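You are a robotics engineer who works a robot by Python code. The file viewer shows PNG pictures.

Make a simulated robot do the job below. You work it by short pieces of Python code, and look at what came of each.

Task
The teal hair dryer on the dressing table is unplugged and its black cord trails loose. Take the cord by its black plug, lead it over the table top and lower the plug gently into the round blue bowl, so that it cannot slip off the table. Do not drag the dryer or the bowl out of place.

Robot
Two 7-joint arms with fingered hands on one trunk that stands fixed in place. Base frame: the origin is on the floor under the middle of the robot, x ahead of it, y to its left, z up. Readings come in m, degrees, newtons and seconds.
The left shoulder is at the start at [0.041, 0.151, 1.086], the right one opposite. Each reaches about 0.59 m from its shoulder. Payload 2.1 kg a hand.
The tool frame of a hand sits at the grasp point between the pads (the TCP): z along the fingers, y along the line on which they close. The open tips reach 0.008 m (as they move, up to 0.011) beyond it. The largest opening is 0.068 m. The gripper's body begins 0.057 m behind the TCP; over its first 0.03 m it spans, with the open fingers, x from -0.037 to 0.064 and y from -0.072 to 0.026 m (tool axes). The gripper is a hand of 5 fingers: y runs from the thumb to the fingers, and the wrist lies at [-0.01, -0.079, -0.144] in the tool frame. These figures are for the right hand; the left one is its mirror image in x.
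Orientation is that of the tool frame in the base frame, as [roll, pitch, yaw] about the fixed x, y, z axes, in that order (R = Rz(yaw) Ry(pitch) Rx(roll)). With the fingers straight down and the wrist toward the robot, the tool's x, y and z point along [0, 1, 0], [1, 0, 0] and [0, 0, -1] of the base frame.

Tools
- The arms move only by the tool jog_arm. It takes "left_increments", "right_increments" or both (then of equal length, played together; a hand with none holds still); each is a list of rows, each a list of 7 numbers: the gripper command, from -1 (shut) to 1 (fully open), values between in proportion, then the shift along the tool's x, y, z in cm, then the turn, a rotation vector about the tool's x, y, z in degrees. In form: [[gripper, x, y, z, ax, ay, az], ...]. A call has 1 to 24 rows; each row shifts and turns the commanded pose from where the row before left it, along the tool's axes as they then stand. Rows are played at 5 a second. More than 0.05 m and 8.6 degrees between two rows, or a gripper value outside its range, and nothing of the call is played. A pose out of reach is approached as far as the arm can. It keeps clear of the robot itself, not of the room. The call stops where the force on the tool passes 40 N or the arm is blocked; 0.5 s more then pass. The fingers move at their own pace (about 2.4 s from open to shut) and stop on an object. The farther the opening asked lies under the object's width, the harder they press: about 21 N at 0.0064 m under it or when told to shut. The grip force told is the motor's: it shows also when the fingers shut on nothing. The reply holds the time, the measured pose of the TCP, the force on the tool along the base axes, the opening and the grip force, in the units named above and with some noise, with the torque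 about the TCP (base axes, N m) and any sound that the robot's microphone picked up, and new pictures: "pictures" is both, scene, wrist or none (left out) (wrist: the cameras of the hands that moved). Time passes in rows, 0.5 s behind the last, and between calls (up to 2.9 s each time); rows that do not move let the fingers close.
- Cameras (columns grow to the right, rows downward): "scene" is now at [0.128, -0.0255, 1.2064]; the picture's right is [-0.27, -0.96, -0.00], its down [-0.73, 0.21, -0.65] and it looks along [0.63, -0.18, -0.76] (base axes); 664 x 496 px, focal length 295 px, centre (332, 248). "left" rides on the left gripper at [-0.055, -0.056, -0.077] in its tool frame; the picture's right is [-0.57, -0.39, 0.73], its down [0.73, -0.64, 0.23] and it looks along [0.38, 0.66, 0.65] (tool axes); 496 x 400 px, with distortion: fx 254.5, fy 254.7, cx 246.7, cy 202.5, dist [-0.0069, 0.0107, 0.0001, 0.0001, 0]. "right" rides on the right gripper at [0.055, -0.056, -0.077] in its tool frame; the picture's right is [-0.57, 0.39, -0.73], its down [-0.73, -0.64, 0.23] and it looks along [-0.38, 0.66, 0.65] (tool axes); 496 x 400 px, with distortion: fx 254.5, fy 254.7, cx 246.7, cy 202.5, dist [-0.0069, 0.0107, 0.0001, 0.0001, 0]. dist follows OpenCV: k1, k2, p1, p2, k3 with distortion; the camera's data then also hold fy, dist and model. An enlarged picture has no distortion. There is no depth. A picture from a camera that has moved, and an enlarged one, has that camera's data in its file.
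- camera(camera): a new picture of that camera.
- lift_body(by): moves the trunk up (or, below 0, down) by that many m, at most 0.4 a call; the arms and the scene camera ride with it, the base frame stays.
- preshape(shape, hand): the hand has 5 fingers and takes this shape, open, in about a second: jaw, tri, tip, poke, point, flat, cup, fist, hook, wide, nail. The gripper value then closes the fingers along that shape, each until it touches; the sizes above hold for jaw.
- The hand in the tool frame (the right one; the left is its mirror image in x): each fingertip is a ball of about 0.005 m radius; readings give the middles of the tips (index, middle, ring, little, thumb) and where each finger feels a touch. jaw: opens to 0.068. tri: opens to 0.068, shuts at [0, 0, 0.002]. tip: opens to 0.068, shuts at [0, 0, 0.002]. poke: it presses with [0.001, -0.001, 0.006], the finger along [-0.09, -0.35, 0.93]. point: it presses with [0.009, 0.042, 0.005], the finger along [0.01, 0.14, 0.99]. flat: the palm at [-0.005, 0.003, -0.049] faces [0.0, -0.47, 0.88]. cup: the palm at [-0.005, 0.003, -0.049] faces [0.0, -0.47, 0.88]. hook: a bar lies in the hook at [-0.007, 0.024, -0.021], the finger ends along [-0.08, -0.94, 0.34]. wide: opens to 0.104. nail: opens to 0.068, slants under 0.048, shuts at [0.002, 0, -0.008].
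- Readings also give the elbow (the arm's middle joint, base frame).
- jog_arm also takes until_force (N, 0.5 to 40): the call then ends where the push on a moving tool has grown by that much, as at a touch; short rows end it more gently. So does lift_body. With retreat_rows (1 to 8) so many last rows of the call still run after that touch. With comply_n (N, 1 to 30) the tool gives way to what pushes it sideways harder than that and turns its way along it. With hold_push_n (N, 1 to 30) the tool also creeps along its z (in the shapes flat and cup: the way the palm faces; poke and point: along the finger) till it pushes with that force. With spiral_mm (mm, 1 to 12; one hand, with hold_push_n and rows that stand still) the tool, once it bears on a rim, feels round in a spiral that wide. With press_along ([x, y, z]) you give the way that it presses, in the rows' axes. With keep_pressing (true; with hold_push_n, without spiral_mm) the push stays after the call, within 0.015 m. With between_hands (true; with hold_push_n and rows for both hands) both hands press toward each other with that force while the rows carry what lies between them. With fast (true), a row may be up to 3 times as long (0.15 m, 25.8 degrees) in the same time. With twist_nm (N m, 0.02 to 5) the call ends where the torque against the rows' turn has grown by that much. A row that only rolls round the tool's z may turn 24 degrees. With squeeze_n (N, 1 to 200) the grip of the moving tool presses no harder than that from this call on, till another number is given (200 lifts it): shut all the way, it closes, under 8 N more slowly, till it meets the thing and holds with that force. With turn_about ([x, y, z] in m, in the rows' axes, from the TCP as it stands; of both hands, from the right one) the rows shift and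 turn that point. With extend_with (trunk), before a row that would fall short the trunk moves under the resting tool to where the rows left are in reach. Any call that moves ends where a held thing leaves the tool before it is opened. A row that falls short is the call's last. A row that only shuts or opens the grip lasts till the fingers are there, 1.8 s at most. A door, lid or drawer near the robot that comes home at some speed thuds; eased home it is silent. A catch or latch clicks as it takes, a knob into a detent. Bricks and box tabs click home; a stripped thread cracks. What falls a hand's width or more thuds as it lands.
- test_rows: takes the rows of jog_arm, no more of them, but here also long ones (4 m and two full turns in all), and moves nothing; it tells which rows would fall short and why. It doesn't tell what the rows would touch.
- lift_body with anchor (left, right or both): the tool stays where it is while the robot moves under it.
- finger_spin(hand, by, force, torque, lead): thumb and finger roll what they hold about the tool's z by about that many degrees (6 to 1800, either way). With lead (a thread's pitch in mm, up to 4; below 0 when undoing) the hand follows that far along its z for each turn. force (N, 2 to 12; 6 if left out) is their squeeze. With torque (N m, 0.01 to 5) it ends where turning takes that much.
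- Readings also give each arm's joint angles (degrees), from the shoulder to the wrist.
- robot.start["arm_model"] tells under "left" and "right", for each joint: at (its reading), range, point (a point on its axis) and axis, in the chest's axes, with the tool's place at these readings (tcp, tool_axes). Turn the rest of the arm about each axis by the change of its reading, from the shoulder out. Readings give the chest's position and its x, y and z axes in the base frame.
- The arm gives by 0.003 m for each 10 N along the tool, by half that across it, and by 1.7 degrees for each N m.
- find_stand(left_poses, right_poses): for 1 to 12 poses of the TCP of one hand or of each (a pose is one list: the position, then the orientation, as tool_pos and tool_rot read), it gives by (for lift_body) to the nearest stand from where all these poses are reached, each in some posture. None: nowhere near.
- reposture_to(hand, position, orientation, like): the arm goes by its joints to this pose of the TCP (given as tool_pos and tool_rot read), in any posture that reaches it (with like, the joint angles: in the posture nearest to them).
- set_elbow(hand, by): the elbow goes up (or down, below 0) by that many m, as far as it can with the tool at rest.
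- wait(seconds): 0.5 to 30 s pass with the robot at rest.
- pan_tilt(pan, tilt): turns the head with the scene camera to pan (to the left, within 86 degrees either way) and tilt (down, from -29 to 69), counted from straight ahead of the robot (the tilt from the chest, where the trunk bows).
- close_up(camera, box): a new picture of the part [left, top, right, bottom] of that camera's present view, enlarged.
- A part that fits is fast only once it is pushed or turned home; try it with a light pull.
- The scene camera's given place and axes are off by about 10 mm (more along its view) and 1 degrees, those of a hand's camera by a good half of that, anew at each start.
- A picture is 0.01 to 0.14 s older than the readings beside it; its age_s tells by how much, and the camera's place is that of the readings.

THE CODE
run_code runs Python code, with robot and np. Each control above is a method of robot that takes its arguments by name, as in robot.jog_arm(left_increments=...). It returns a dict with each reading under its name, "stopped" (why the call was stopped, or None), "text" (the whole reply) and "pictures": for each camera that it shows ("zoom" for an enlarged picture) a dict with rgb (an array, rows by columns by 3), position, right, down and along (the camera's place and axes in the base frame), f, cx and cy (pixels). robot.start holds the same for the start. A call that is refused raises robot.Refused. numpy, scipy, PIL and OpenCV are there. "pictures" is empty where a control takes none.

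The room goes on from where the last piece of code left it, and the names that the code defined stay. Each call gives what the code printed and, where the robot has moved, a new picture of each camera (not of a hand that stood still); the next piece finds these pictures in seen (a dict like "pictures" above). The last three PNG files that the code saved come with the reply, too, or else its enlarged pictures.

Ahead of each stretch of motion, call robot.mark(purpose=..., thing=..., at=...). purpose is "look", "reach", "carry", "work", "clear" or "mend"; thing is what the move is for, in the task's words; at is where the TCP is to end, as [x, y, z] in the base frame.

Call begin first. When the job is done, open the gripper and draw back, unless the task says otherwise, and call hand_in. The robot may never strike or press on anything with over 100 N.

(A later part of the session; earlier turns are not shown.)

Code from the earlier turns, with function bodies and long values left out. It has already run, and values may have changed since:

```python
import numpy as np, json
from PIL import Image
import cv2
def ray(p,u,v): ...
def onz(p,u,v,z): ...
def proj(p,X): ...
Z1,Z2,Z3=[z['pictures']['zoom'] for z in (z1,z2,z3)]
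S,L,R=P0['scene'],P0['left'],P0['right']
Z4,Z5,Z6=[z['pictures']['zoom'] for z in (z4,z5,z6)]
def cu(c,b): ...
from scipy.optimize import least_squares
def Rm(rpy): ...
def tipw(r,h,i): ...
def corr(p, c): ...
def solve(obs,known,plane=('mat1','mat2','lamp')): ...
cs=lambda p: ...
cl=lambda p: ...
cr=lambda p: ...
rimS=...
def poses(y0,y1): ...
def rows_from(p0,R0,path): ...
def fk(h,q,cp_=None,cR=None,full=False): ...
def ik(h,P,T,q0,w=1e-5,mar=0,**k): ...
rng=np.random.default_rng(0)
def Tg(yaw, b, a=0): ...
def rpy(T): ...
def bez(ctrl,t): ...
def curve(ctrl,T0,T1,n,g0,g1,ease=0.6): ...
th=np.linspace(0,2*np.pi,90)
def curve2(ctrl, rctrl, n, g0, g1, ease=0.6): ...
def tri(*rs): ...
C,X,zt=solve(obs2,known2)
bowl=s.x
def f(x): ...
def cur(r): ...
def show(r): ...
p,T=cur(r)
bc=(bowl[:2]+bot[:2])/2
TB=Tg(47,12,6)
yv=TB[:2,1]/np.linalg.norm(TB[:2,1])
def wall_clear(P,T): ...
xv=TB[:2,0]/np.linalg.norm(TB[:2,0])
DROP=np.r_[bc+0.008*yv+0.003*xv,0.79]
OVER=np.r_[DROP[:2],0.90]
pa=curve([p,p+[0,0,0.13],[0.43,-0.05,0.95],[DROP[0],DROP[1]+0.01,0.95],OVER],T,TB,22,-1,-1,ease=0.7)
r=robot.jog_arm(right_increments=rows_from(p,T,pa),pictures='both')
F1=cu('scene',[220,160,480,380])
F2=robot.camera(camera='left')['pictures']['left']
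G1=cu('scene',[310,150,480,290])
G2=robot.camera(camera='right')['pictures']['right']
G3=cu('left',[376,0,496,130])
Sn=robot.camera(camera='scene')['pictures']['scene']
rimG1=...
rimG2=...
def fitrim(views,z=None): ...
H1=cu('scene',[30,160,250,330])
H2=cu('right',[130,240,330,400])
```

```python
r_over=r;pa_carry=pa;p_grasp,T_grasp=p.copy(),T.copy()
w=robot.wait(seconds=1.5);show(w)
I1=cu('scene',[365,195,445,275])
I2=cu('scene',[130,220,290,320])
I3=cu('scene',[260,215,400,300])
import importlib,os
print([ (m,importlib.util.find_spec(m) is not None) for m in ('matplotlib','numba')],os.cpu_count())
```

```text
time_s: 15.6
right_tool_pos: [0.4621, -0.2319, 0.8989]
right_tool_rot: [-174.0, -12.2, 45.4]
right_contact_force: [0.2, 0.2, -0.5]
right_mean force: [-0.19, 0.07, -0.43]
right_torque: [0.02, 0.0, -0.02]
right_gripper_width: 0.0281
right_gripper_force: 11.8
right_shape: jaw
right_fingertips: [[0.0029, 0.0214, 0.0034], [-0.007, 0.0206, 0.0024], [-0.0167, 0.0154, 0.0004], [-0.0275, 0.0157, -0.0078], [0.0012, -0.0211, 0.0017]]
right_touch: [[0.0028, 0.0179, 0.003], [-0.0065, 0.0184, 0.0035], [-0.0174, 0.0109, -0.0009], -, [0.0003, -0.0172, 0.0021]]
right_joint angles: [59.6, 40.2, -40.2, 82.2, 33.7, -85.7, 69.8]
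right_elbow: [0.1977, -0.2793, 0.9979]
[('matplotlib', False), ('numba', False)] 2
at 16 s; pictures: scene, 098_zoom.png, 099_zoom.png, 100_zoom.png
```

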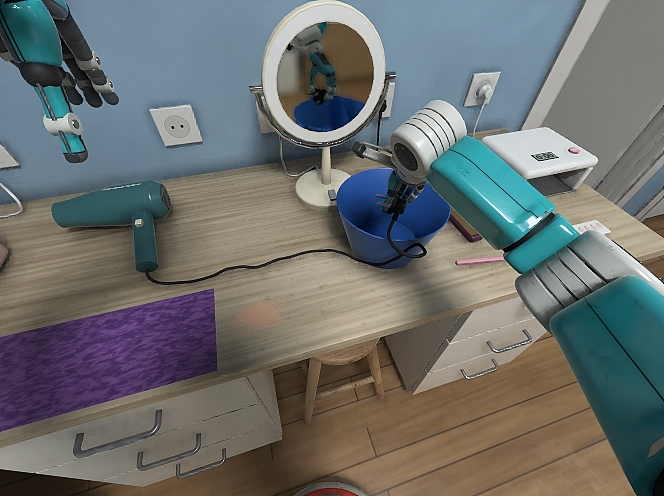

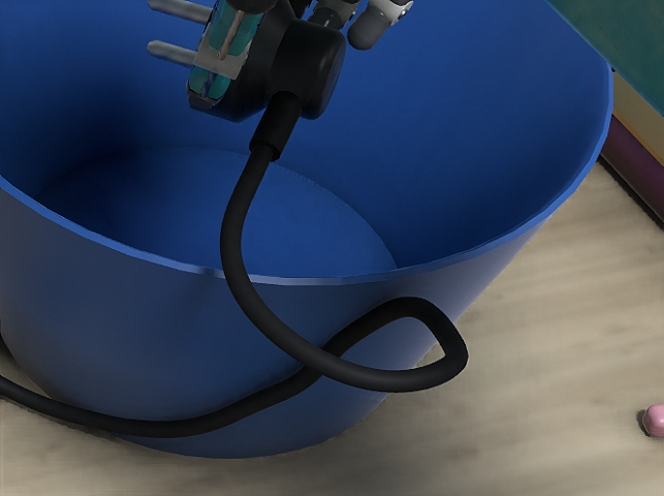

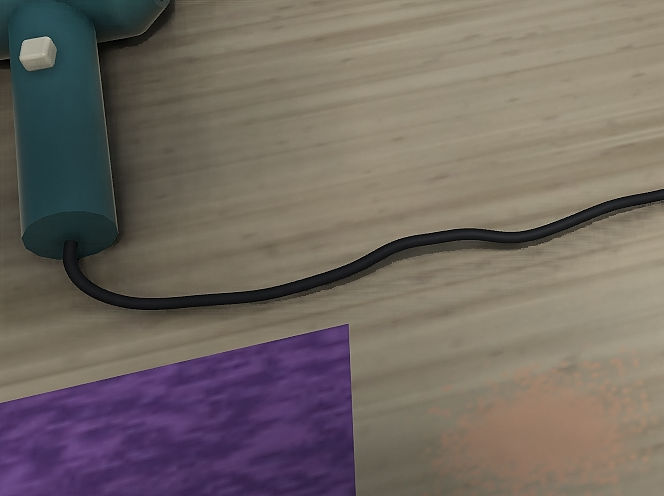

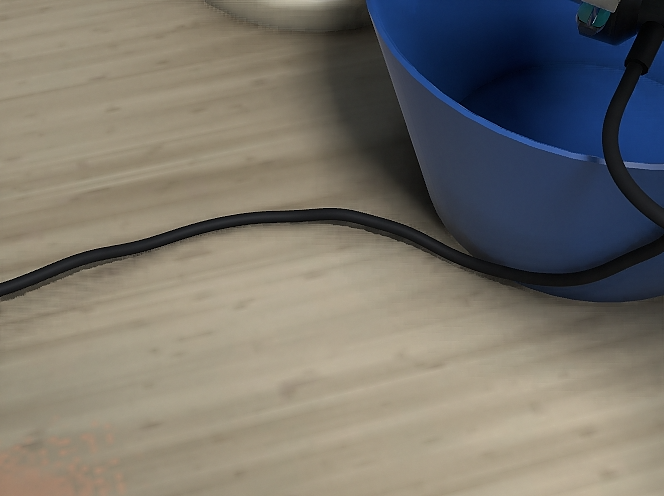

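```python
src='''
import numpy as np, copy
from scipy.spatial.transform import Rotation as Ro, Slerp
from scipy.spatial import cKDTree
def skew(v):
    S=np.zeros(v.shape[:-1]+(3,3));S[...,0,1]=-v[...,2];S[...,0,2]=v[...,1];S[...,1,0]=v[...,2];S[...,1,2]=-v[...,0];S[...,2,0]=-v[...,1];S[...,2,1]=v[...,0];return S
class Rod:
    def __init__(s,nodes,plugc,axis,zt,b0,EI=1e-3,gj=0.8,w=0.4,mp=0.35,mu=0.6,mub=0.6,Fb=0.3,tf=0.0):
        s.x0=nodes[0];s.e=np.vstack([np.diff(nodes,axis=0),plugc-nodes[-1]]);s.n=len(s.e);s.l=np.linalg.norm(s.e[0])
        s.R=np.tile(np.eye(3),(s.n,1,1));s.b=np.array(b0,float);s.zt=zt;s.plugc=plugc
        s.EI,s.gj,s.w,s.mp,s.mu,s.mub,s.Fb,s.tf=EI,gj,w,mp,mu,mub,Fb,tf
        t=s.e/np.linalg.norm(s.e,axis=1)[:,None];t[-1]=t[-2];tj=t.copy();tj[1:]+=t[:-1];s.t=tj/np.linalg.norm(tj,axis=1)[:,None]
        m=10;s.m=m;si=np.repeat(np.arange(s.n-1),m);loc=s.e[si]*np.tile((np.arange(m)+1)/m,s.n-1)[:,None];rad=np.full(len(si),.003)
        s.nc=len(si);c=plugc-nodes[-1];up=np.array([0,0,1.]);sd=np.cross(up,axis)
        pl=[(c,.012),(c-.017*axis,.012),(c+.025*axis+.0095*up,.003),(c+.025*axis-.0095*up,.003),((c-.019*axis)/2,.0045)]
        for a in np.arange(12)*np.pi/6:
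            for o in(-.004,.004): pl.append((c+o*axis+.0155*(np.cos(a)*up+np.sin(a)*sd),.003))
        s.si=np.r_[si,[s.n-1]*len(pl)];s.loc=np.vstack([loc,[a for a,_ in pl]]);s.rad=np.r_[rad,[a for _,a in pl]]
        s.tab=np.r_[np.arange(m-1,s.nc,m),np.arange(s.nc,len(s.si))]
        s.gi=np.r_[np.arange(m//2-1,s.nc,m),s.nc]
        s.hold=None;s.bhold=None;s.N={}
    def pts(s):
        s.E=np.einsum('nij,nj->ni',s.R,s.e);s.X=s.x0+np.vstack([np.zeros(3),np.cumsum(s.E,0)])
        s.Lc=np.einsum('nij,nj->ni',s.R[s.si],s.loc);return s.X[s.si]+s.Lc
    def J(s,idx):
        k=len(idx);A=-skew(s.E)[None]*(np.arange(s.n)[None]<s.si[idx][:,None])[:,:,None,None]
        A[np.arange(k),s.si[idx]]=-skew(s.Lc[idx])
        return np.concatenate([A.transpose(0,2,1,3).reshape(k,3,3*s.n),np.zeros((k,3,2))],2)
    def om(s):
        Rp=np.concatenate([np.eye(3)[None],s.R[:-1]]);return Ro.from_matrix(np.einsum('nji,njk->nik',Rp,s.R)).as_rotvec(),Rp
    def step(s,iters=8):
        n=s.n;D=3*n+2;P0=s.pts();b0=s.b.copy();om0=s.om()[0];kc=600.
        Nt=s.N.get('t',np.zeros(len(P0)));Nb=s.N.get('b',np.zeros(len(P0)))
        dP=s.N.get('dP',np.zeros_like(P0));db=s.N.get('db',np.zeros(2))
        for it in range(iters):
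            P=s.pts();H=np.zeros((D,D));g=np.zeros(D);eps=max(2e-5,1e-3*0.3**it)
            om,Rp=s.om();K=s.EI/s.l*(np.eye(3)+(s.gj-1)*s.t[:,:,None]*s.t[:,None,:]);M=np.einsum('nij,nj->ni',K,om);s.En=.5*np.sum(M*om)
            if s.tf>0:
                wv=s.tf/np.maximum(np.linalg.norm(om-om0,axis=1),eps*5);K=K+wv[:,None,None]*np.eye(3);M=M+wv[:,None]*(om-om0)
            A=np.einsum('nij,nkj->nik',np.eye(3)-.5*skew(om),Rp);gj_=np.einsum('nji,nj->ni',A,M);Hj=A.transpose(0,2,1)@K@A
            gg=gj_.copy();gg[:-1]-=gj_[1:];g[:3*n]=gg.ravel();H4=np.zeros((n,n,3,3));i=np.arange(n)
            H4[i,i]=Hj;H4[i[:-1],i[:-1]]+=Hj[1:];H4[i[:-1],i[1:]]=-Hj[1:];H4[i[1:],i[:-1]]=-Hj[1:];H[:3*n,:3*n]=H4.transpose(0,2,1,3).reshape(3*n,3*n)
            def add(J,W,f):
                J2=J.reshape(-1,D);H[:]+=J2.T@(W@J).reshape(-1,D);g[:]+=J2.T@f.ravel()
            Jg=s.J(s.gi);f=np.zeros((len(s.gi),3));f[:,2]=s.w*s.l;f[-1,2]=s.mp;add(Jg,np.tile(np.eye(3)*.15,(len(f),1,1)),f)
            pen=s.zt+s.rad[s.tab]-P[s.tab,2];act=(pen>-1e-4)&((P[s.tab,0]>.32))&(pen<.01);idx=s.tab[act]
            Nn=np.zeros(len(P));Nn[idx]=np.maximum(pen[act],0)*kc*.1;Nt=.7*Nt+.3*np.minimum(Nn,Nt*3+.03)
            if len(idx):
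                d=(P-P0)[idx]*[1,1,0];wv=s.mu*Nt[idx]/np.maximum(np.linalg.norm(d,axis=1),eps)
                W=np.zeros((len(idx),3,3));W[:,0,0]=W[:,1,1]=wv;W[:,2,2]=kc*.1;f=wv[:,None]*d;f[:,2]=-Nn[idx];add(s.J(idx),W,f)
            v=P[:,:2]-s.b;rr=np.linalg.norm(v,axis=1)+1e-9;q=np.c_[rr,P[:,2]-s.zt]
            a=np.array([.067,.004]);ab=np.array([.0975,.108])-a;d1=q-(a+np.clip((q-a)@ab/(ab@ab),0,1)[:,None]*ab);d2=q-np.c_[np.minimum(rr,.067),0*rr+.004]
            dd=np.where(((d1**2).sum(1)<(d2**2).sum(1))[:,None],d1,d2);ds=np.linalg.norm(dd,axis=1)+1e-9;pen=s.rad+.002-ds;idx=np.where(pen>-1e-4)[0]
            Nn=np.zeros(len(P));Nn[idx]=np.maximum(pen[idx],0)*kc;Nb=.6*Nb+.4*np.minimum(Nn,Nb*3+.1);s.Fbowl=np.zeros(3);s.cidx=idx
            if len(idx):
                n2=dd[idx]/ds[idx,None];nn=np.c_[v[idx]/rr[idx,None]*n2[:,:1],n2[:,1]];NN=nn[:,:,None]*nn[:,None,:]
                d=(P-P0)[idx]-np.r_[s.b-b0,0];d-=nn*(d*nn).sum(1)[:,None];wv=s.mub*Nb[idx]/np.maximum(np.linalg.norm(d,axis=1),eps)
                J=s.J(idx);J[:,0,-2]=J[:,1,-1]=-1;f=wv[:,None]*d-Nn[idx,None]*nn;add(J,kc*NN+wv[:,None,None]*(np.eye(3)-NN),f);s.Fbowl=f.sum(0)
            pr=cKDTree(P[:s.nc]).query_pairs(.007,output_type='ndarray');pr=pr[np.abs(pr[:,0]-pr[:,1])>15]
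            if len(pr):
                d=P[pr[:,0]]-P[pr[:,1]];ds=np.linalg.norm(d,axis=1);nn=d/ds[:,None];add(s.J(pr[:,0])-s.J(pr[:,1]),200*nn[:,:,None]*nn[:,None,:],-200*(.007-ds)[:,None]*nn)
            if s.bhold is None:
                wv=s.Fb/max(np.linalg.norm(s.b-b0),eps*.2);g[-2:]+=wv*(s.b-b0)
            else:
                wv=1e5;g[-2:]+=wv*(s.b-s.bhold)
            H[-2,-2]+=wv;H[-1,-1]+=wv
            if s.hold is not None:
                f=3000*(P[s.nc]-s.hold[0]);add(Jg[-1:],3000*np.eye(3)[None],f[None]);s.Fh=f
                o=Ro.from_matrix(s.R[-1]@s.hold[1].T).as_rotvec();g[3*n-3:3*n]+=5*o;H[3*n-3:3*n,3*n-3:3*n]+=5*np.eye(3);s.Th=5*o
            H[np.arange(3*n),np.arange(3*n)]+=.004
            dx=-np.linalg.solve(H,g);mx=np.abs(Jg@dx).max()
            if mx>.002:dx*=.002/mx
            s.R=Ro.from_rotvec(dx[:3*n].reshape(n,3)).as_matrix()@s.R;s.b=s.b+dx[-2:]
        s.N={'t':Nt,'b':Nb}
    def move(s,c,Rp,ds=.002,log=None):
        c0,R0=s.hold if s.hold is not None else (s.pts()[s.nc],s.R[-1]);rv=Ro.from_matrix(Rp@R0.T).as_rotvec()
        k=int(max(np.linalg.norm(c-c0)/ds,np.linalg.norm(rv)*.08/ds))+1
        for i in range(1,k+1):
            s.hold=(c0+(c-c0)*i/k,Ro.from_rotvec(rv*i/k).as_matrix()@R0);s.step()
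            if log is not None: log.append(np.r_[s.Fbowl,s.Fh])
    def copy(s): return copy.deepcopy(s)
'''
open('rod.py','w').write(src);exec(src)
zt=0.762
t1=[(228,298),(213,328),(208,365),(212,400),(228,427),(250,443),(272,447),(300,434),(325,410),(343,378),(357,345),(378,317),(400,298),(422,285),(445,260),(468,228),(478,190),(479,150),(468,113),(445,83),(415,55),(388,37),(355,30),(320,34),(280,47),(240,65),(200,84),(170,98),(150,104),(110,105),(70,110),(40,121),(0,137)]
zz=[.774,.771,.768]+[zt+.003]*30
poly=[onz(cs(Z1),241,277,.776)]+[onz(cs(Z1),u,v,z) for (u,v),z in zip(t1,zz)]+[onz(cs(Z6),u,v,z) for u,v,z in [(510,355,.765),(460,360,.765),(410,361,.768),(380,357,.772),(360,345,.776),(352,328,.779),(352,319,.780)]]
poly=np.array(poly)[::-1];al=np.r_[0,np.cumsum(np.linalg.norm(np.diff(poly,axis=0),axis=1))];print(al[-1])
nodes=np.array([np.interp(np.linspace(0,al[-1],31),al,poly[:,k]) for k in range(3)]).T
PC0=np.array([0.410,-0.028,0.7808]);b0=np.array([0.4574,-0.2288]);AX=np.array([.7,.714,0])
def plugpose(P,T):
    Rr=T@T_grasp.T;return np.array(P)+Rr@(PC0-p_grasp),Rr
def draw(ims,name):
    out=[]
    for pic,rod in ims:
        im=np.ascontiguousarray(pic['rgb']).copy();P=rod.pts()
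        for x in P[::2]:
            if (x-pic['position'])@pic['along']>0.02:
                u,v=proj(pic,x);cv2.circle(im,(int(u),int(v)),1,(255,60,60),-1)
        for a in th:
            x=np.r_[rod.b+.099*np.array([np.cos(a),np.sin(a)]),.872]
            if (x-pic['position'])@pic['along']>0.02:
                u,v=proj(pic,x);cv2.circle(im,(int(u),int(v)),1,(255,255,0),-1)
        out.append(cv2.resize(im,(664,496)))
    while len(out)%2: out.append(out[0]*0)
    Image.fromarray(np.vstack([np.hstack(out[i:i+2]) for i in range(0,len(out),2)])).save(name)
import time
hist=[(P,Tq) for g,P,Tq in pa_carry[:-1]]+[cur(r_over)]
def replay(**k):
    m=Rod(nodes,PC0,AX,zt,b0,**k)
    for P,Tq in hist: m.move(*plugpose(P,Tq))
    for i in range(10): m.step()
    return m
ms=[]
for k in [dict(EI=1e-3,Fb=.2),dict(EI=3e-3,Fb=.3),dict(EI=3e-3,gj=.3,Fb=.3),dict(EI=5e-4,tf=.01,Fb=.3)]:
    t0=time.time();m=replay(**k);ms.append(m);print(k,m.b-b0,m.Fh,m.Fbowl,round(time.time()-t0,1))
draw([(cs(F1),m) for m in ms],'fit.png')
```

```text
0.7151238700865339
{'EI': 0.001, 'Fb': 0.2} [ 0.0012 -0.0026] [-0.0995  0.0706 -0.2895] [ 0.0818 -0.1436 -0.0437] 1.2
{'EI': 0.003, 'Fb': 0.3} [ 0.011  -0.0221] [-0.2731  0.2219 -0.1287] [ 0.1868 -0.2166 -0.075 ] 1.2
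{'EI': 0.003, 'gj': 0.3, 'Fb': 0.3} [ 0.0011 -0.0028] [-0.214   0.0801 -0.0576] [ 0.0864 -0.1096  0.0218] 1.3
{'EI': 0.0005, 'tf': 0.01, 'Fb': 0.3} [ 0.0014 -0.0033] [-0.1097 -0.0093 -0.1622] [0. 0. 0.] 1.3
at 16 s; pictures: fit.png
```

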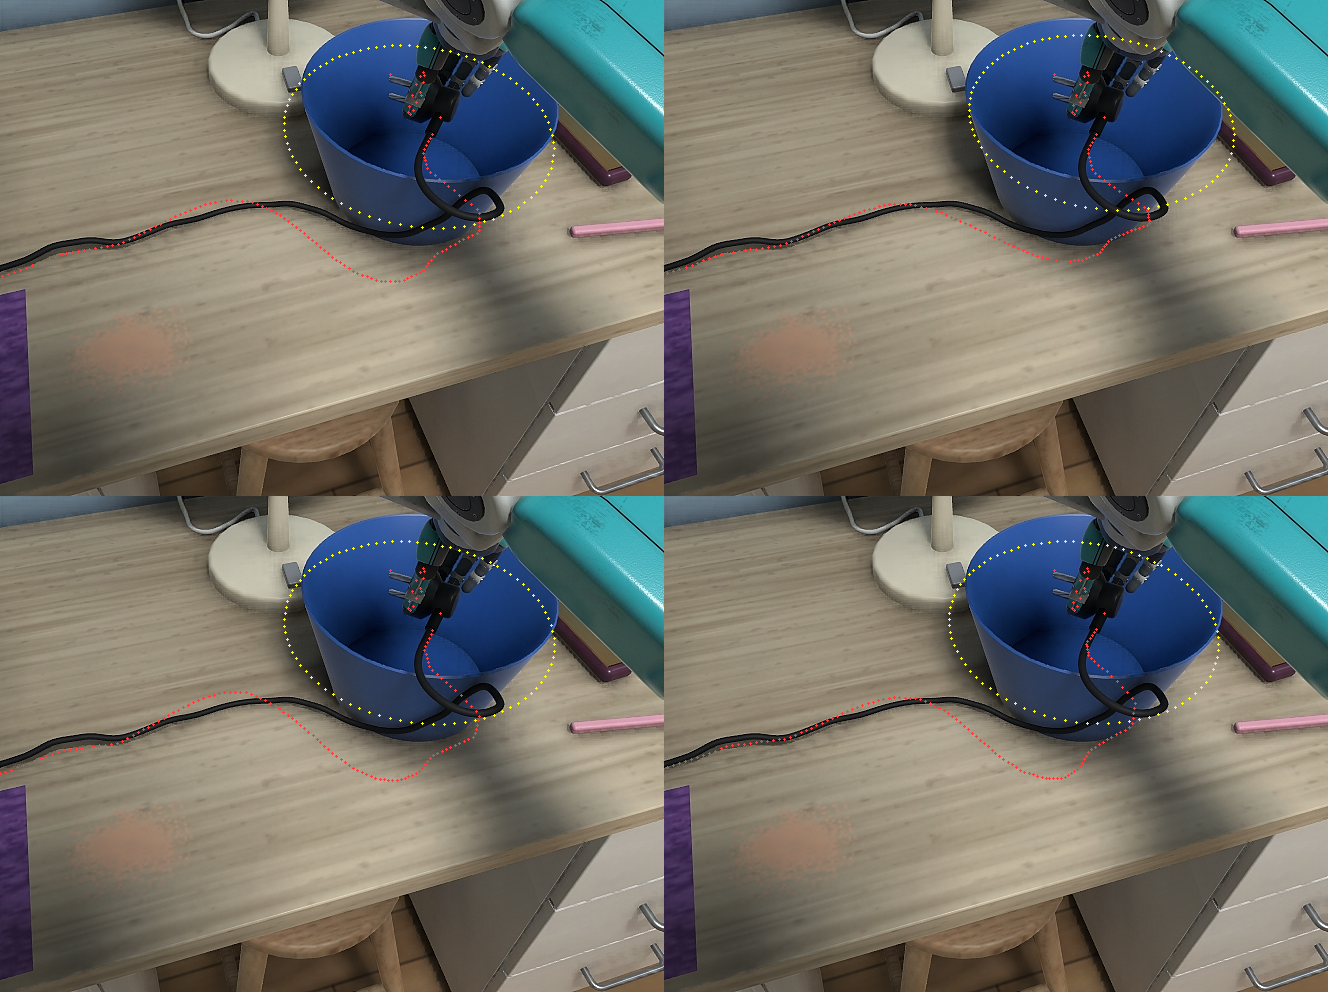

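```python
trI1=[(262,155),(240,200),(231,250),(243,295),(280,335),(325,362),(380,381),(430,377),(455,355),(445,330),(410,307),(380,317),(340,345),(300,380),(240,408),(170,429),(100,423),(40,405),(0,388)]
trI3=[(440,250),(400,232),(340,215),(280,216),(210,226),(150,243),(90,257),(0,290)]
trI2=[(610,207),(520,237),(470,234),(400,244),(350,270),(280,290),(200,301),(140,303),(90,289)]
trH2=[(258,213),(225,262),(195,320),(170,390),(325,355),(350,392)]
trG2=[(0,228),(25,233),(50,243)]
trG3=[(272,392),(320,350),(380,310),(440,282),(495,265)]
views=[(cs(I1),trI1),(cs(I3),trI3),(cs(I2),trI2),(cr(H2),trH2),(cr(G2),trG2),(cl(G3),trG3)]
def mkrays(views):
    rs=[ray(p_,u,v) for p_,pts in views for u,v in pts];return np.array([a for a,b in rs]),np.array([b for a,b in rs])
RY=mkrays(views);b1=np.array([0.4935,-0.2566])
def rdist(m,RY):
    P=m.pts()[:m.nc];v=P[None]-RY[0][:,None];return np.linalg.norm(np.cross(v,RY[1][:,None]),axis=2).min(1)
def cost(m):
    return np.sqrt((rdist(m,RY)**2).mean())*1000+0.3*1000*np.linalg.norm(m.b-b1)+5*np.linalg.norm(m.Fh[:2]-[-.22,.09])
names=['EI','gj','w','Fb','tf','mu','mub']
mean=np.log([4e-3,1.2,.25,.15,.001,.5,.5]);sd=np.array([.8,.7,.8,.7,1.2,.5,.5])
res=[];t0=time.time()
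def gen(n):
    global mean,sd
    for i in range(n):
        x=mean+sd*rng.standard_normal(7)
        try: m=replay(**dict(zip(names,np.exp(x))));res.append((cost(m),x,m))
        except Exception as e: print(e)
    res.sort(key=lambda a:a[0]);E=np.array([a[1] for a in res[:6]]);mean=E.mean(0);sd=.6*sd+.4*E.std(0)
    print(round(res[0][0],2),np.exp(res[0][1]),res[0][2].b-b0,res[0][2].Fh,round(time.time()-t0))
for g_ in range(3): gen(14)
draw([(cs(F1),res[0][2]),(cr(G2),res[0][2])],'fit.png')
```

```text
11.2 [0.0017 1.4822 0.5377 0.1385 0.0017 0.4143 0.5172] [ 0.0295 -0.0443] [-0.1549  0.1387 -0.4163] 16
10.42 [0.0011 2.7448 0.4868 0.1456 0.0007 0.4901 0.4335] [ 0.0268 -0.0391] [-0.1485  0.122  -0.415 ] 31
10.42 [0.0011 2.7448 0.4868 0.1456 0.0007 0.4901 0.4335] [ 0.0268 -0.0391] [-0.1485  0.122  -0.415 ] 47
at 16 s; pictures: fit.png
```

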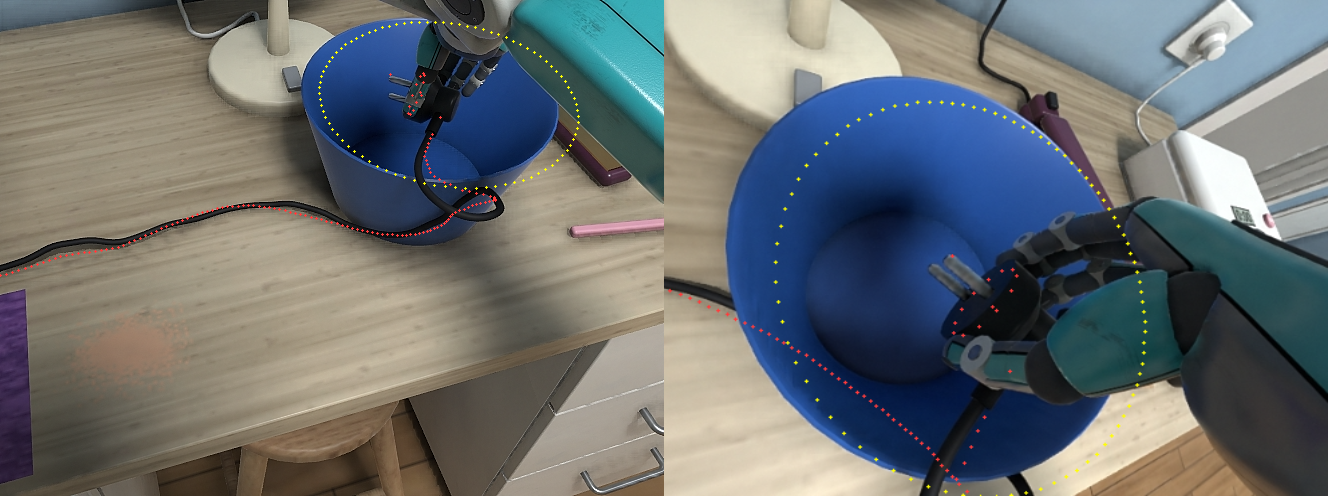

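```python
pO,TO=cur(r_over)
for n,a_,b_ in (('sleeve',(I1,264,152),(H2,262,207)),('pin',(I1,150,3),(G2,214,209)),('pinlo',(I1,150,47),(G2,200,216))):
    Xp,e=tri(ray(cs(a_[0]),*a_[1:]),ray(cr(b_[0]),*b_[1:]));print(n,Xp,e,TO.T@(Xp-pO),'model',T_grasp.T@((nodes[-1] if n=='sleeve' else X[n])-p_grasp))
def run_fit(mean0,sd0,G_=5,n=12):
    global mean,sd,res,t0
    mean=np.log(mean0);sd=np.array(sd0);res=[];t0=time.time()
    for g_ in range(G_): gen(n)
    return res
res_el=res
res_pl=run_fit([5e-4,2,.4,.3,.015,.5,.4],[.8,.7,.6,.5,.4,.5,.5],4)
draw([(cs(F1),res_pl[0][2]),(cr(G2),res_pl[0][2])],'fit.png')
```

```text
sleeve [ 0.4286 -0.2254  0.8908] [0.0002, 0.0002] [-0.0204 -0.0279  0.0068] model [-0.0214 -0.0298  0.0029]
pin [ 0.4776 -0.214   0.904 ] [0.0008, 0.0008] [ 0.0239 -0.0014  0.0001] model [ 0.0249 -0.0046 -0.0033]
pinlo [ 0.4794 -0.2162  0.8867] [0.0, 0.0] [0.02   0.0032 0.0166] model [0.0207 0.0013 0.0152]
11.43 [0.0012 1.8069 0.8028 0.181  0.0171 0.4637 0.4291] [ 0.0244 -0.0387] [-0.31    0.0574 -0.1698] 15
11.43 [0.0012 1.8069 0.8028 0.181  0.0171 0.4637 0.4291] [ 0.0244 -0.0387] [-0.31    0.0574 -0.1698] 35
11.03 [0.0008 2.345  0.4027 0.2034 0.0149 0.2504 0.3561] [ 0.0262 -0.0396] [-0.2223  0.0524 -0.2098] 51
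11.03 [0.0008 2.345  0.4027 0.2034 0.0149 0.2504 0.3561] [ 0.0262 -0.0396] [-0.2223  0.0524 -0.2098] 67
at 16 s; pictures: fit.png
```

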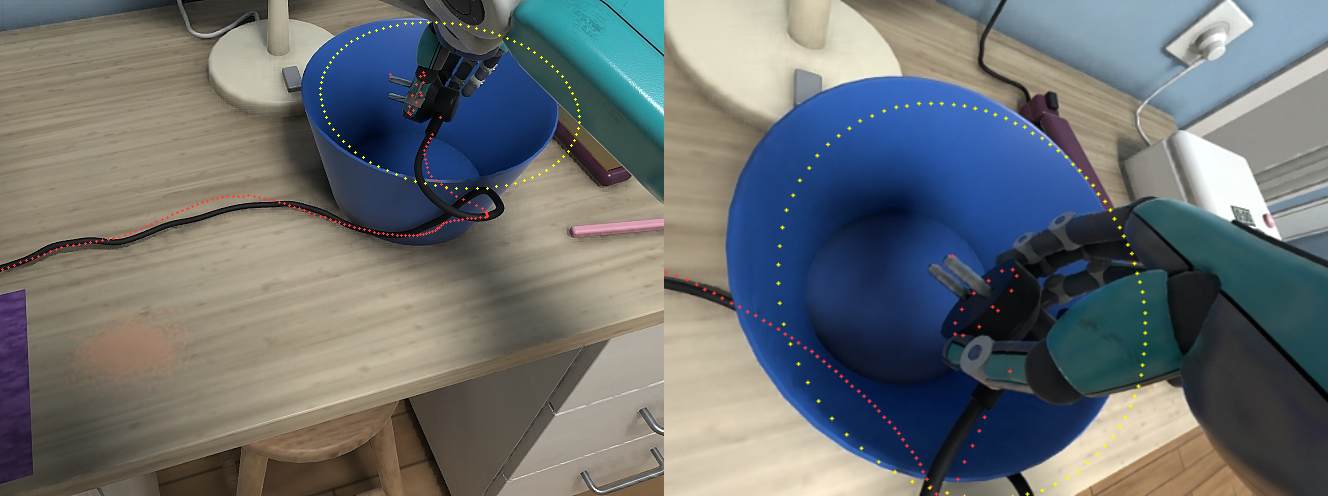

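```python
def prep(m):
    m=m.copy();bb=m.b.copy()
    for u in np.linspace(0,1,15): m.bhold=bb+(b1-bb)*u;m.step()
    m.bhold=None
    return m
ens=[prep(res_el[0][2]),prep(res_pl[0][2]),prep(replay(EI=2.5e-3,gj=1.0,w=.4,Fb=.17,mu=.5,mub=.3))]
for m in ens: print(m.b-b0,np.sqrt((rdist(m,RY)**2).mean()),m.Fh);
print(ens[0].X[10::2])
def topview(ms,name,labels=None,cols=3):
    out=[]
    for k,m in enumerate(ms):
        im=np.full((330,420,3),255,np.uint8);P=m.pts()
        f=lambda x:(int((0.22-x[1])*700),int((0.6-x[0])*700));g=lambda x:(int((0.22-x[1])*700),int(325-(x[2]-zt)*700))
        cv2.line(im,f([.322,1]),f([.322,-1]),(150,150,150));cv2.circle(im,f(b0),69,(200,200,200));cv2.circle(im,f(m.b),69,(0,0,255));cv2.circle(im,f(m.b),47,(0,0,255))
        cv2.polylines(im,[np.array([g([0,m.b[1]+a,zt+b]) for a,b in[(-.099,.11),(-.067,0),(.067,0),(.099,.11)]])],True,(0,0,255))
        for x in P:
            c=int(np.clip((x[2]-zt)/.12,0,1)*255);cv2.circle(im,f(x),2,(c,0,0),-1);cv2.circle(im,g(x),1,(0,120,0),-1)
        if labels: cv2.putText(im,labels[k],(3,14),0,.45,(0,0,0))
        im[-1]=0;im[:,-1]=0;out.append(im)
    while len(out)%cols: out.append(out[0]*0)
    Image.fromarray(np.vstack([np.hstack(out[i:i+cols]) for i in range(0,len(out),cols)])).save(name)
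def trial(m,TE,off=(0,0)):
    m=m.copy();log=[];bb=m.b.copy()
    pa=curve([pO,np.r_[b0+off,0.87],np.r_[b0+off,0.788]],TO,TE,30,0,0,ease=0)
    for i,(g,P,Tq) in enumerate(pa):
        m.bhold=bb+(b0-bb)*min(1,(i+1)/25);m.move(*plugpose(P,Tq),log=log)
    log=np.array(log);held=m.copy();m.hold=None;m.bhold=None;m.Fb*=1.3
    for i in range(60): m.step()
    return held,m,log
outs=[];labs=[]
for yaw,b,a in [(47,12,6),(47,0,30),(10,0,25),(90,0,25)]:
    for m in ens:
        h,f_,log=trial(m,Tg(yaw,b,a))
        print(yaw,b,a,'maxF',np.linalg.norm(log[:,:2],axis=1).max().round(2),log[:,2].min().round(2),'heldF',h.Fbowl.round(2),'after: db',(f_.b-b0).round(3),'plug',(f_.pts()[f_.nc]-np.r_[f_.b,zt]).round(3),'F',f_.Fbowl.round(2),'E',round(f_.En,3))
        outs.append(f_);labs.append(str((yaw,b,a)))
topview(outs,'top.png',labs)
```

```text
[ 0.0361 -0.0278] 0.00563745815021881 [-0.1374  0.1246 -0.4352]
[ 0.0361 -0.0278] 0.006369615709083272 [-0.235   0.1965 -0.3326]
[ 0.0361 -0.0278] 0.006841820156203317 [-0.2019  0.2181 -0.3308]
[[ 0.49   -0.0212  0.7776]
 [ 0.505  -0.0661  0.773 ]
 [ 0.5093 -0.1119  0.7646]
 [ 0.4864 -0.1526  0.7639]
 [ 0.4567 -0.1892  0.7666]
 [ 0.4245 -0.2181  0.7853]
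 [ 0.4002 -0.2336  0.8223]
 [ 0.3803 -0.2396  0.8643]
 [ 0.3558 -0.232   0.9008]
 [ 0.3856 -0.2042  0.899 ]
 [ 0.4261 -0.2256  0.8945]]
47 12 6 maxF 3.41 -3.36 heldF [ 1.98  0.03 -2.31] after: db [-0.002  0.   ] plug [-0.006 -0.01   0.024] F [-0.09  0.07  0.88] E 0.035
47 12 6 maxF 3.74 -3.24 heldF [ 1.91 -0.11 -1.78] after: db [-0.001 -0.001] plug [ 0.001 -0.007  0.024] F [-0.09 -0.07  0.98] E 0.037
47 12 6 maxF 2.73 -3.09 heldF [ 1.21  0.08 -1.96] after: db [-0.003  0.001] plug [-0.008 -0.002  0.024] F [-0.1   0.15 -0.13] E 0.029
47 0 30 maxF 3.77 -3.19 heldF [ 2.47 -0.11 -1.81] after: db [-0.  0.] plug [-0.022  0.001  0.024] F [-0.12  0.05  0.54] E 0.025
47 0 30 maxF 3.77 -2.9 heldF [ 2.71 -0.06 -1.78] after: db [-0. -0.] plug [-0.008 -0.004  0.024] F [-0.09 -0.11  0.76] E 0.029
47 0 30 maxF 3.21 -2.84 heldF [ 1.72 -0.21 -1.6 ] after: db [-0.01  -0.001] plug [-0.02   0.014  0.024] F [-0.14 -0.01  1.01] E 0.034
10 0 25 maxF 4.16 -3.3 heldF [ 2.68 -0.61 -1.97] after: db [-0.  0.] plug [-0.018  0.001  0.024] F [-0.12  0.14  0.65] E 0.028
10 0 25 maxF 3.98 -3.16 heldF [ 2.82 -0.51 -1.8 ] after: db [-0. -0.] plug [-0.005 -0.003  0.024] F [-0.13 -0.02  0.87] E 0.03
10 0 25 maxF 3.63 -2.92 heldF [ 2.01 -0.02 -1.54] after: db [-0.009  0.005] plug [-0.015  0.004  0.024] F [-0.12  0.14  1.31] E 0.039
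90 0 25 maxF 3.46 -3.99 heldF [ 2.37  0.25 -2.69] after: db [-0.001 -0.001] plug [-0.015 -0.011  0.024] F [-0.13 -0.07  0.12] E 0.03
90 0 25 maxF 3.79 -3.29 heldF [ 2.81  0.06 -2.28] after: db [-0.    -0.001] plug [-0.003 -0.009  0.024] F [-0.07 -0.12  0.44] E 0.032
90 0 25 maxF 2.85 -2.72 heldF [ 1.48 -0.48 -1.66] after: db [-0.01  -0.008] plug [-0.026  0.021  0.024] F [-0.03 -0.1   0.48] E 0.034
at 16 s; pictures: top.png
```

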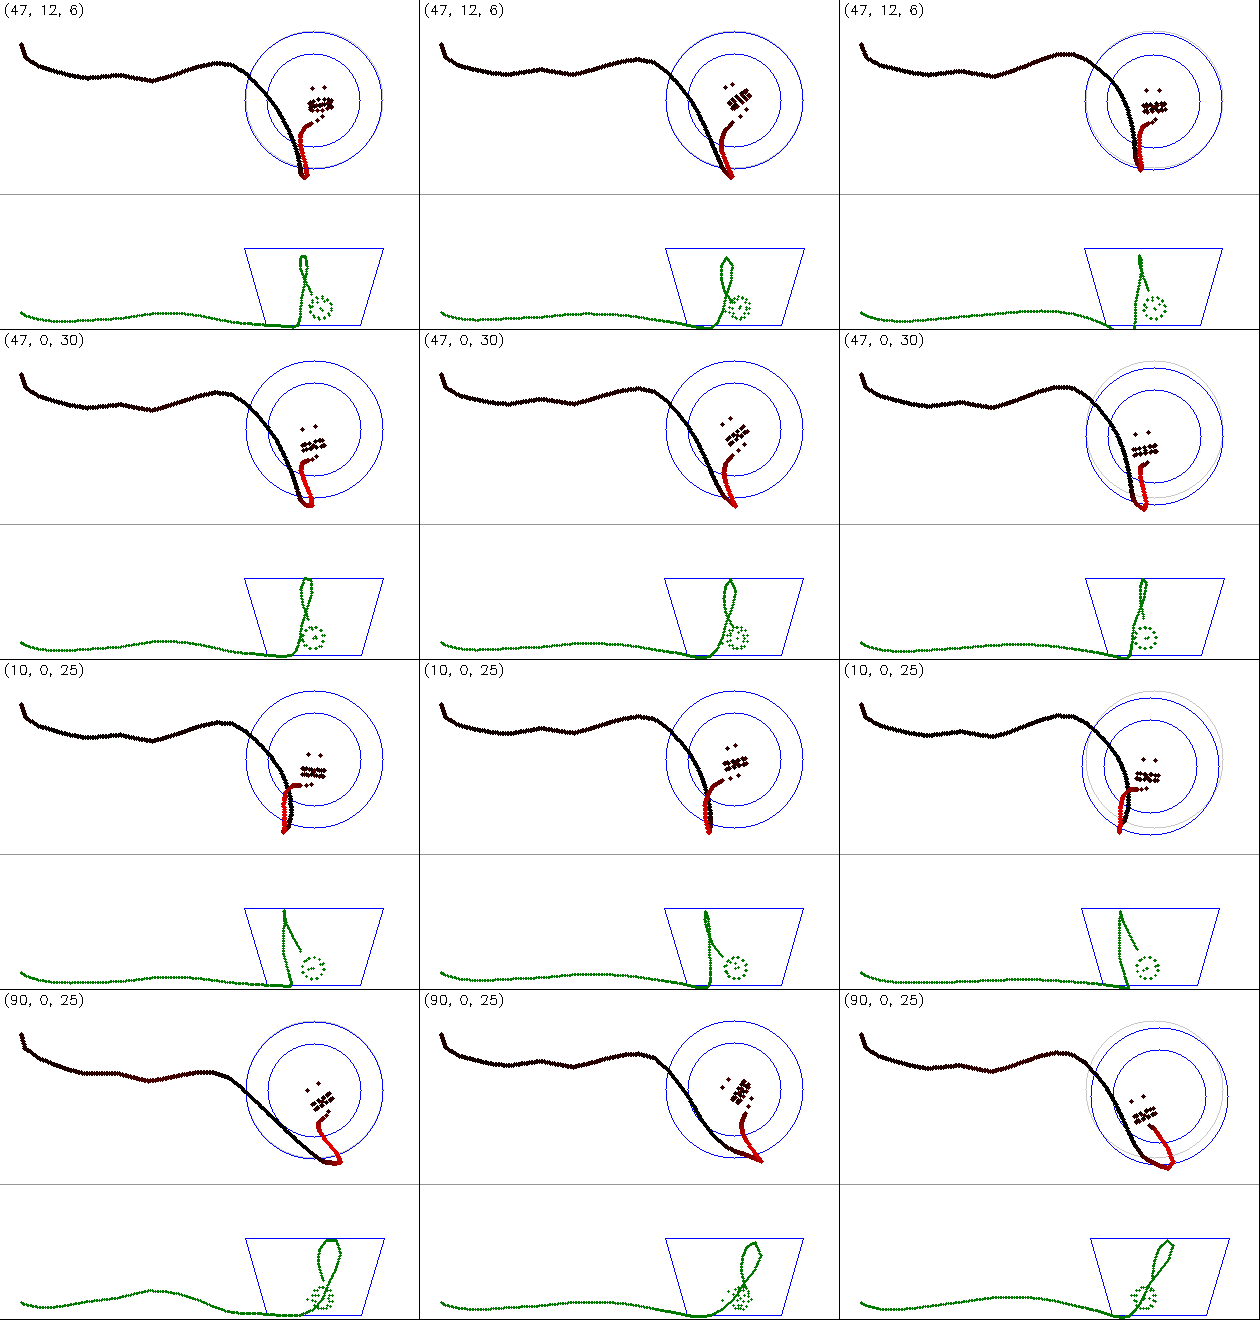

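```python
src2=src.replace("a=np.array([.067,.004]);ab","a=np.array([.0615,-.015]);ab").replace("kc*.1","kc*.4").replace("s.Fbowl=np.zeros(3);","s.Fbowl=np.zeros(3);s.tip=0;")
src2=src2.replace(";s.Fbowl=f.sum(0)",";s.Fbowl=f.sum(0);Mo=np.cross(P[idx]-np.r_[s.b,s.zt],f).sum(0);s.tip=np.linalg.norm(Mo[:2])/.067+s.Fbowl[2]")
src2=src2.replace("np.r_[s.Fbowl,s.Fh]","np.r_[s.Fbowl,s.Fh,s.tip,s.b,s.En]").replace("def step(s,iters=8)","def step(s,iters=10)")
open('rod.py','w').write(src2);exec(src2)
for m in ens: m.__class__=Rod
def sim(m,pa,verbose=False):
    m=m.copy();log=[]
    for i,(g,P,Tq) in enumerate(pa):
        l=[];m.move(*plugpose(P,Tq),log=l);l=np.array(l);log.append(np.r_[l[:,:7].mean(0),l[-1,7:]])
        if verbose: print(P.round(3),'Fb',log[-1][:3].round(2),'Fh',log[-1][3:6].round(2),'tip',log[-1][6].round(2),'db',(m.b-b0).round(3),'E',round(m.En,3),'s',sorted(set(((m.nc-m.cidx[m.cidx<m.nc])*m.l*10).round().astype(int).tolist())))
    return m,np.array(log)
def release(m):
    m=m.copy();m.hold=None;m.bhold=None;m.Fb*=1.3
    for i in range(60): m.step()
    return m
outs=[];labs=[]
for yaw,b,a in [(47,12,6),(47,0,35),(10,0,30)]:
    TE=Tg(yaw,b,a);mid=np.r_[b1+[-.02,.015],0.87]
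    pa=curve([pO,mid],TO,TE,6,0,0,ease=0)+curve([mid,np.r_[b1+[-.015,.012],0.79]],TE,TE,8,0,0,ease=0)
    print(yaw,b,a)
    h,log=sim(ens[0],pa,True);f_=release(h);h2,_=sim(ens[2],pa);outs+=[h,f_,release(h2)];labs+=[str((yaw,b,a))+s_ for s_ in(' held',' free',' free3')]
topview(outs,'top.png',labs)
```

```text
47 12 6
[ 0.464 -0.233  0.894] Fb [ 0.11 -0.11 -0.01] Fh [-0.17  0.11 -0.37] tip 0.02 db [ 0.038 -0.03 ] E 0.017 s [24, 25]
[ 0.466 -0.235  0.889] Fb [ 0.12 -0.1  -0.02] Fh [-0.19  0.1  -0.34] tip -0.01 db [ 0.039 -0.031] E 0.018 s [24, 25]
[ 0.468 -0.237  0.884] Fb [ 0.12 -0.1  -0.02] Fh [-0.2   0.09 -0.33] tip -0.01 db [ 0.041 -0.032] E 0.018 s [24, 25]
[ 0.47  -0.238  0.88 ] Fb [ 0.12 -0.09 -0.02] Fh [-0.22  0.09 -0.3 ] tip -0.01 db [ 0.042 -0.033] E 0.019 s [24, 25]
[ 0.472 -0.24   0.875] Fb [ 0.13 -0.09 -0.11] Fh [-0.23  0.1  -0.2 ] tip -0.01 db [ 0.043 -0.034] E 0.019 s [3, 24, 25]
[ 0.474 -0.242  0.87 ] Fb [ 0.1  -0.09 -0.43] Fh [-0.19  0.1   0.12] tip 0.16 db [ 0.044 -0.034] E 0.021 s [3, 24, 25]
[ 0.474 -0.242  0.86 ] Fb [-0.04 -0.02 -0.81] Fh [-0.06  0.03  0.51] tip 0.54 db [ 0.044 -0.034] E 0.026 s [3, 24, 25]
[ 0.475 -0.242  0.85 ] Fb [-0.15  0.06 -0.87] Fh [ 0.11 -0.1   0.62] tip 0.91 db [ 0.04  -0.033] E 0.032 s [4, 24, 25]
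[ 0.475 -0.243  0.84 ] Fb [-0.14  0.05 -0.7 ] Fh [ 0.18 -0.14  0.5 ] tip 0.97 db [ 0.039 -0.032] E 0.037 s [5, 25, 26]
[ 0.476 -0.243  0.83 ] Fb [-0.12  0.03 -0.53] Fh [ 0.24 -0.16  0.39] tip 0.99 db [ 0.038 -0.032] E 0.042 s [5, 6, 25, 26]
[ 0.477 -0.243  0.82 ] Fb [-0.08  0.01 -0.53] Fh [ 0.19 -0.17  0.47] tip 0.89 db [ 0.037 -0.032] E 0.047 s [5, 6, 7, 8, 10, 25, 26]
[ 0.477 -0.244  0.81 ] Fb [ 0.12  0.09 -1.15] Fh [-0.16 -0.17  1.07] tip 0.63 db [ 0.041 -0.029] E 0.056 s [5, 8, 9, 10, 25, 26]
[ 0.478 -0.244  0.8  ] Fb [ 0.12  0.12 -1.75] Fh [-0.11 -0.11  1.62] tip 0.72 db [ 0.047 -0.022] E 0.068 s [3, 4, 5, 8, 9, 10, 26, 27]
[ 0.478 -0.245  0.79 ] Fb [ 0.14  0.13 -3.5 ] Fh [-0.04  0.01  3.26] tip 0.87 db [ 0.052 -0.018] E 0.085 s [2, 3, 4, 9, 10, 27]
47 0 35
[ 0.464 -0.233  0.894] Fb [ 0.1  -0.11  0.07] Fh [-0.13  0.12 -0.44] tip 0.18 db [ 0.037 -0.029] E 0.017 s [24, 25]
[ 0.466 -0.235  0.889] Fb [ 0.11 -0.09  0.07] Fh [-0.13  0.12 -0.46] tip 0.19 db [ 0.038 -0.029] E 0.016 s [24, 25]
[ 0.468 -0.237  0.884] Fb [ 0.11 -0.09  0.08] Fh [-0.12  0.12 -0.47] tip 0.21 db [ 0.038 -0.03 ] E 0.016 s [24, 25]
[ 0.47  -0.238  0.88 ] Fb [ 0.11 -0.09  0.09] Fh [-0.12  0.13 -0.47] tip 0.23 db [ 0.039 -0.03 ] E 0.016 s [24, 25]
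[ 0.472 -0.24   0.875] Fb [ 0.11 -0.09  0.09] Fh [-0.12  0.13 -0.48] tip 0.24 db [ 0.039 -0.031] E 0.016 s [24]
[ 0.474 -0.242  0.87 ] Fb [ 0.12 -0.09  0.09] Fh [-0.13  0.14 -0.48] tip 0.29 db [ 0.041 -0.032] E 0.016 s [15, 16, 17, 23, 24]
[ 0.474 -0.242  0.86 ] Fb [ 0.12 -0.09 -0.01] Fh [-0.15  0.11 -0.37] tip 0.04 db [ 0.042 -0.033] E 0.016 s [22, 23, 24]
[ 0.475 -0.242  0.85 ] Fb [ 0.11 -0.08 -0.02] Fh [-0.17  0.07 -0.31] tip -0.0 db [ 0.043 -0.033] E 0.016 s [24]
[ 0.475 -0.243  0.84 ] Fb [ 0.1  -0.07 -0.02] Fh [-0.2   0.06 -0.26] tip -0.01 db [ 0.043 -0.034] E 0.018 s [24]
[ 0.476 -0.243  0.83 ] Fb [ 0.05 -0.05 -0.15] Fh [-0.16  0.02 -0.09] tip 0.12 db [ 0.043 -0.034] E 0.02 s [4, 5, 24, 25]
[ 0.477 -0.243  0.82 ] Fb [-0.06  0.   -0.25] Fh [-0.07 -0.03  0.06] tip 0.34 db [ 0.043 -0.034] E 0.023 s [5, 24, 25]
[ 0.477 -0.244  0.81 ] Fb [-0.13  0.03 -0.24] Fh [-0.02 -0.06  0.11] tip 0.42 db [ 0.043 -0.034] E 0.027 s [6, 24, 25]
[ 0.478 -0.244  0.8  ] Fb [-0.06  0.08 -0.36] Fh [-0.1  -0.08  0.26] tip 0.37 db [ 0.043 -0.033] E 0.031 s [7, 8, 10, 24, 25]
[ 0.478 -0.245  0.79 ] Fb [ 0.1   0.12 -0.9 ] Fh [-0.25 -0.06  0.77] tip 0.3 db [ 0.048 -0.027] E 0.038 s [8, 9, 10, 25, 26]
10 0 30
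[ 0.464 -0.233  0.894] Fb [ 0.1  -0.09  0.05] Fh [-0.15  0.11 -0.42] tip 0.13 db [ 0.037 -0.028] E 0.016 s [24, 25]
[ 0.466 -0.235  0.889] Fb [ 0.1  -0.06  0.04] Fh [-0.14  0.11 -0.41] tip 0.11 db [ 0.037 -0.028] E 0.016 s [24, 25]
[ 0.468 -0.237  0.884] Fb [ 0.1  -0.04  0.03] Fh [-0.14  0.1  -0.4 ] tip 0.09 db [ 0.037 -0.028] E 0.016 s [24, 25, 26]
[ 0.47  -0.238  0.88 ] Fb [ 0.09 -0.03  0.03] Fh [-0.14  0.1  -0.4 ] tip 0.09 db [ 0.037 -0.028] E 0.015 s [25, 26]
[ 0.472 -0.24   0.875] Fb [ 0.08 -0.03  0.04] Fh [-0.13  0.1  -0.39] tip 0.09 db [ 0.037 -0.028] E 0.016 s [25, 26]
[ 0.474 -0.242  0.87 ] Fb [ 0.06 -0.03  0.04] Fh [-0.13  0.1  -0.39] tip 0.1 db [ 0.037 -0.028] E 0.016 s [25, 26]
[ 0.474 -0.242  0.86 ] Fb [ 0.05 -0.05 -0.01] Fh [-0.14  0.11 -0.33] tip -0.01 db [ 0.037 -0.028] E 0.016 s [25, 26]
[ 0.475 -0.242  0.85 ] Fb [ 0.05 -0.06 -0.01] Fh [-0.16  0.12 -0.28] tip -0.01 db [ 0.037 -0.028] E 0.018 s [25, 26]
[ 0.475 -0.243  0.84 ] Fb [ 0.06 -0.06 -0.01] Fh [-0.17  0.13 -0.23] tip -0.0 db [ 0.037 -0.029] E 0.019 s [5, 25, 26]
[ 0.476 -0.243  0.83 ] Fb [ 0.02 -0.   -0.13] Fh [-0.14  0.09 -0.08] tip 0.14 db [ 0.037 -0.029] E 0.022 s [5, 26]
[ 0.477 -0.243  0.82 ] Fb [-0.04  0.07 -0.2 ] Fh [-0.09  0.03  0.03] tip 0.29 db [ 0.037 -0.028] E 0.025 s [6, 26]
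[ 0.477 -0.244  0.81 ] Fb [-0.07  0.1  -0.21] Fh [-0.07  0.01  0.09] tip 0.35 db [ 0.037 -0.028] E 0.029 s [6, 7, 26]
[ 0.478 -0.244  0.8  ] Fb [-0.05  0.1  -0.23] Fh [-0.07  0.02  0.16] tip 0.36 db [ 0.037 -0.028] E 0.033 s [8, 11, 26]
[ 0.478 -0.245  0.79 ] Fb [ 0.14  0.07 -0.7 ] Fh [-0.21  0.11  0.56] tip 0.26 db [ 0.042 -0.026] E 0.039 s [9, 10, 11]
at 16 s; pictures: top.png
```

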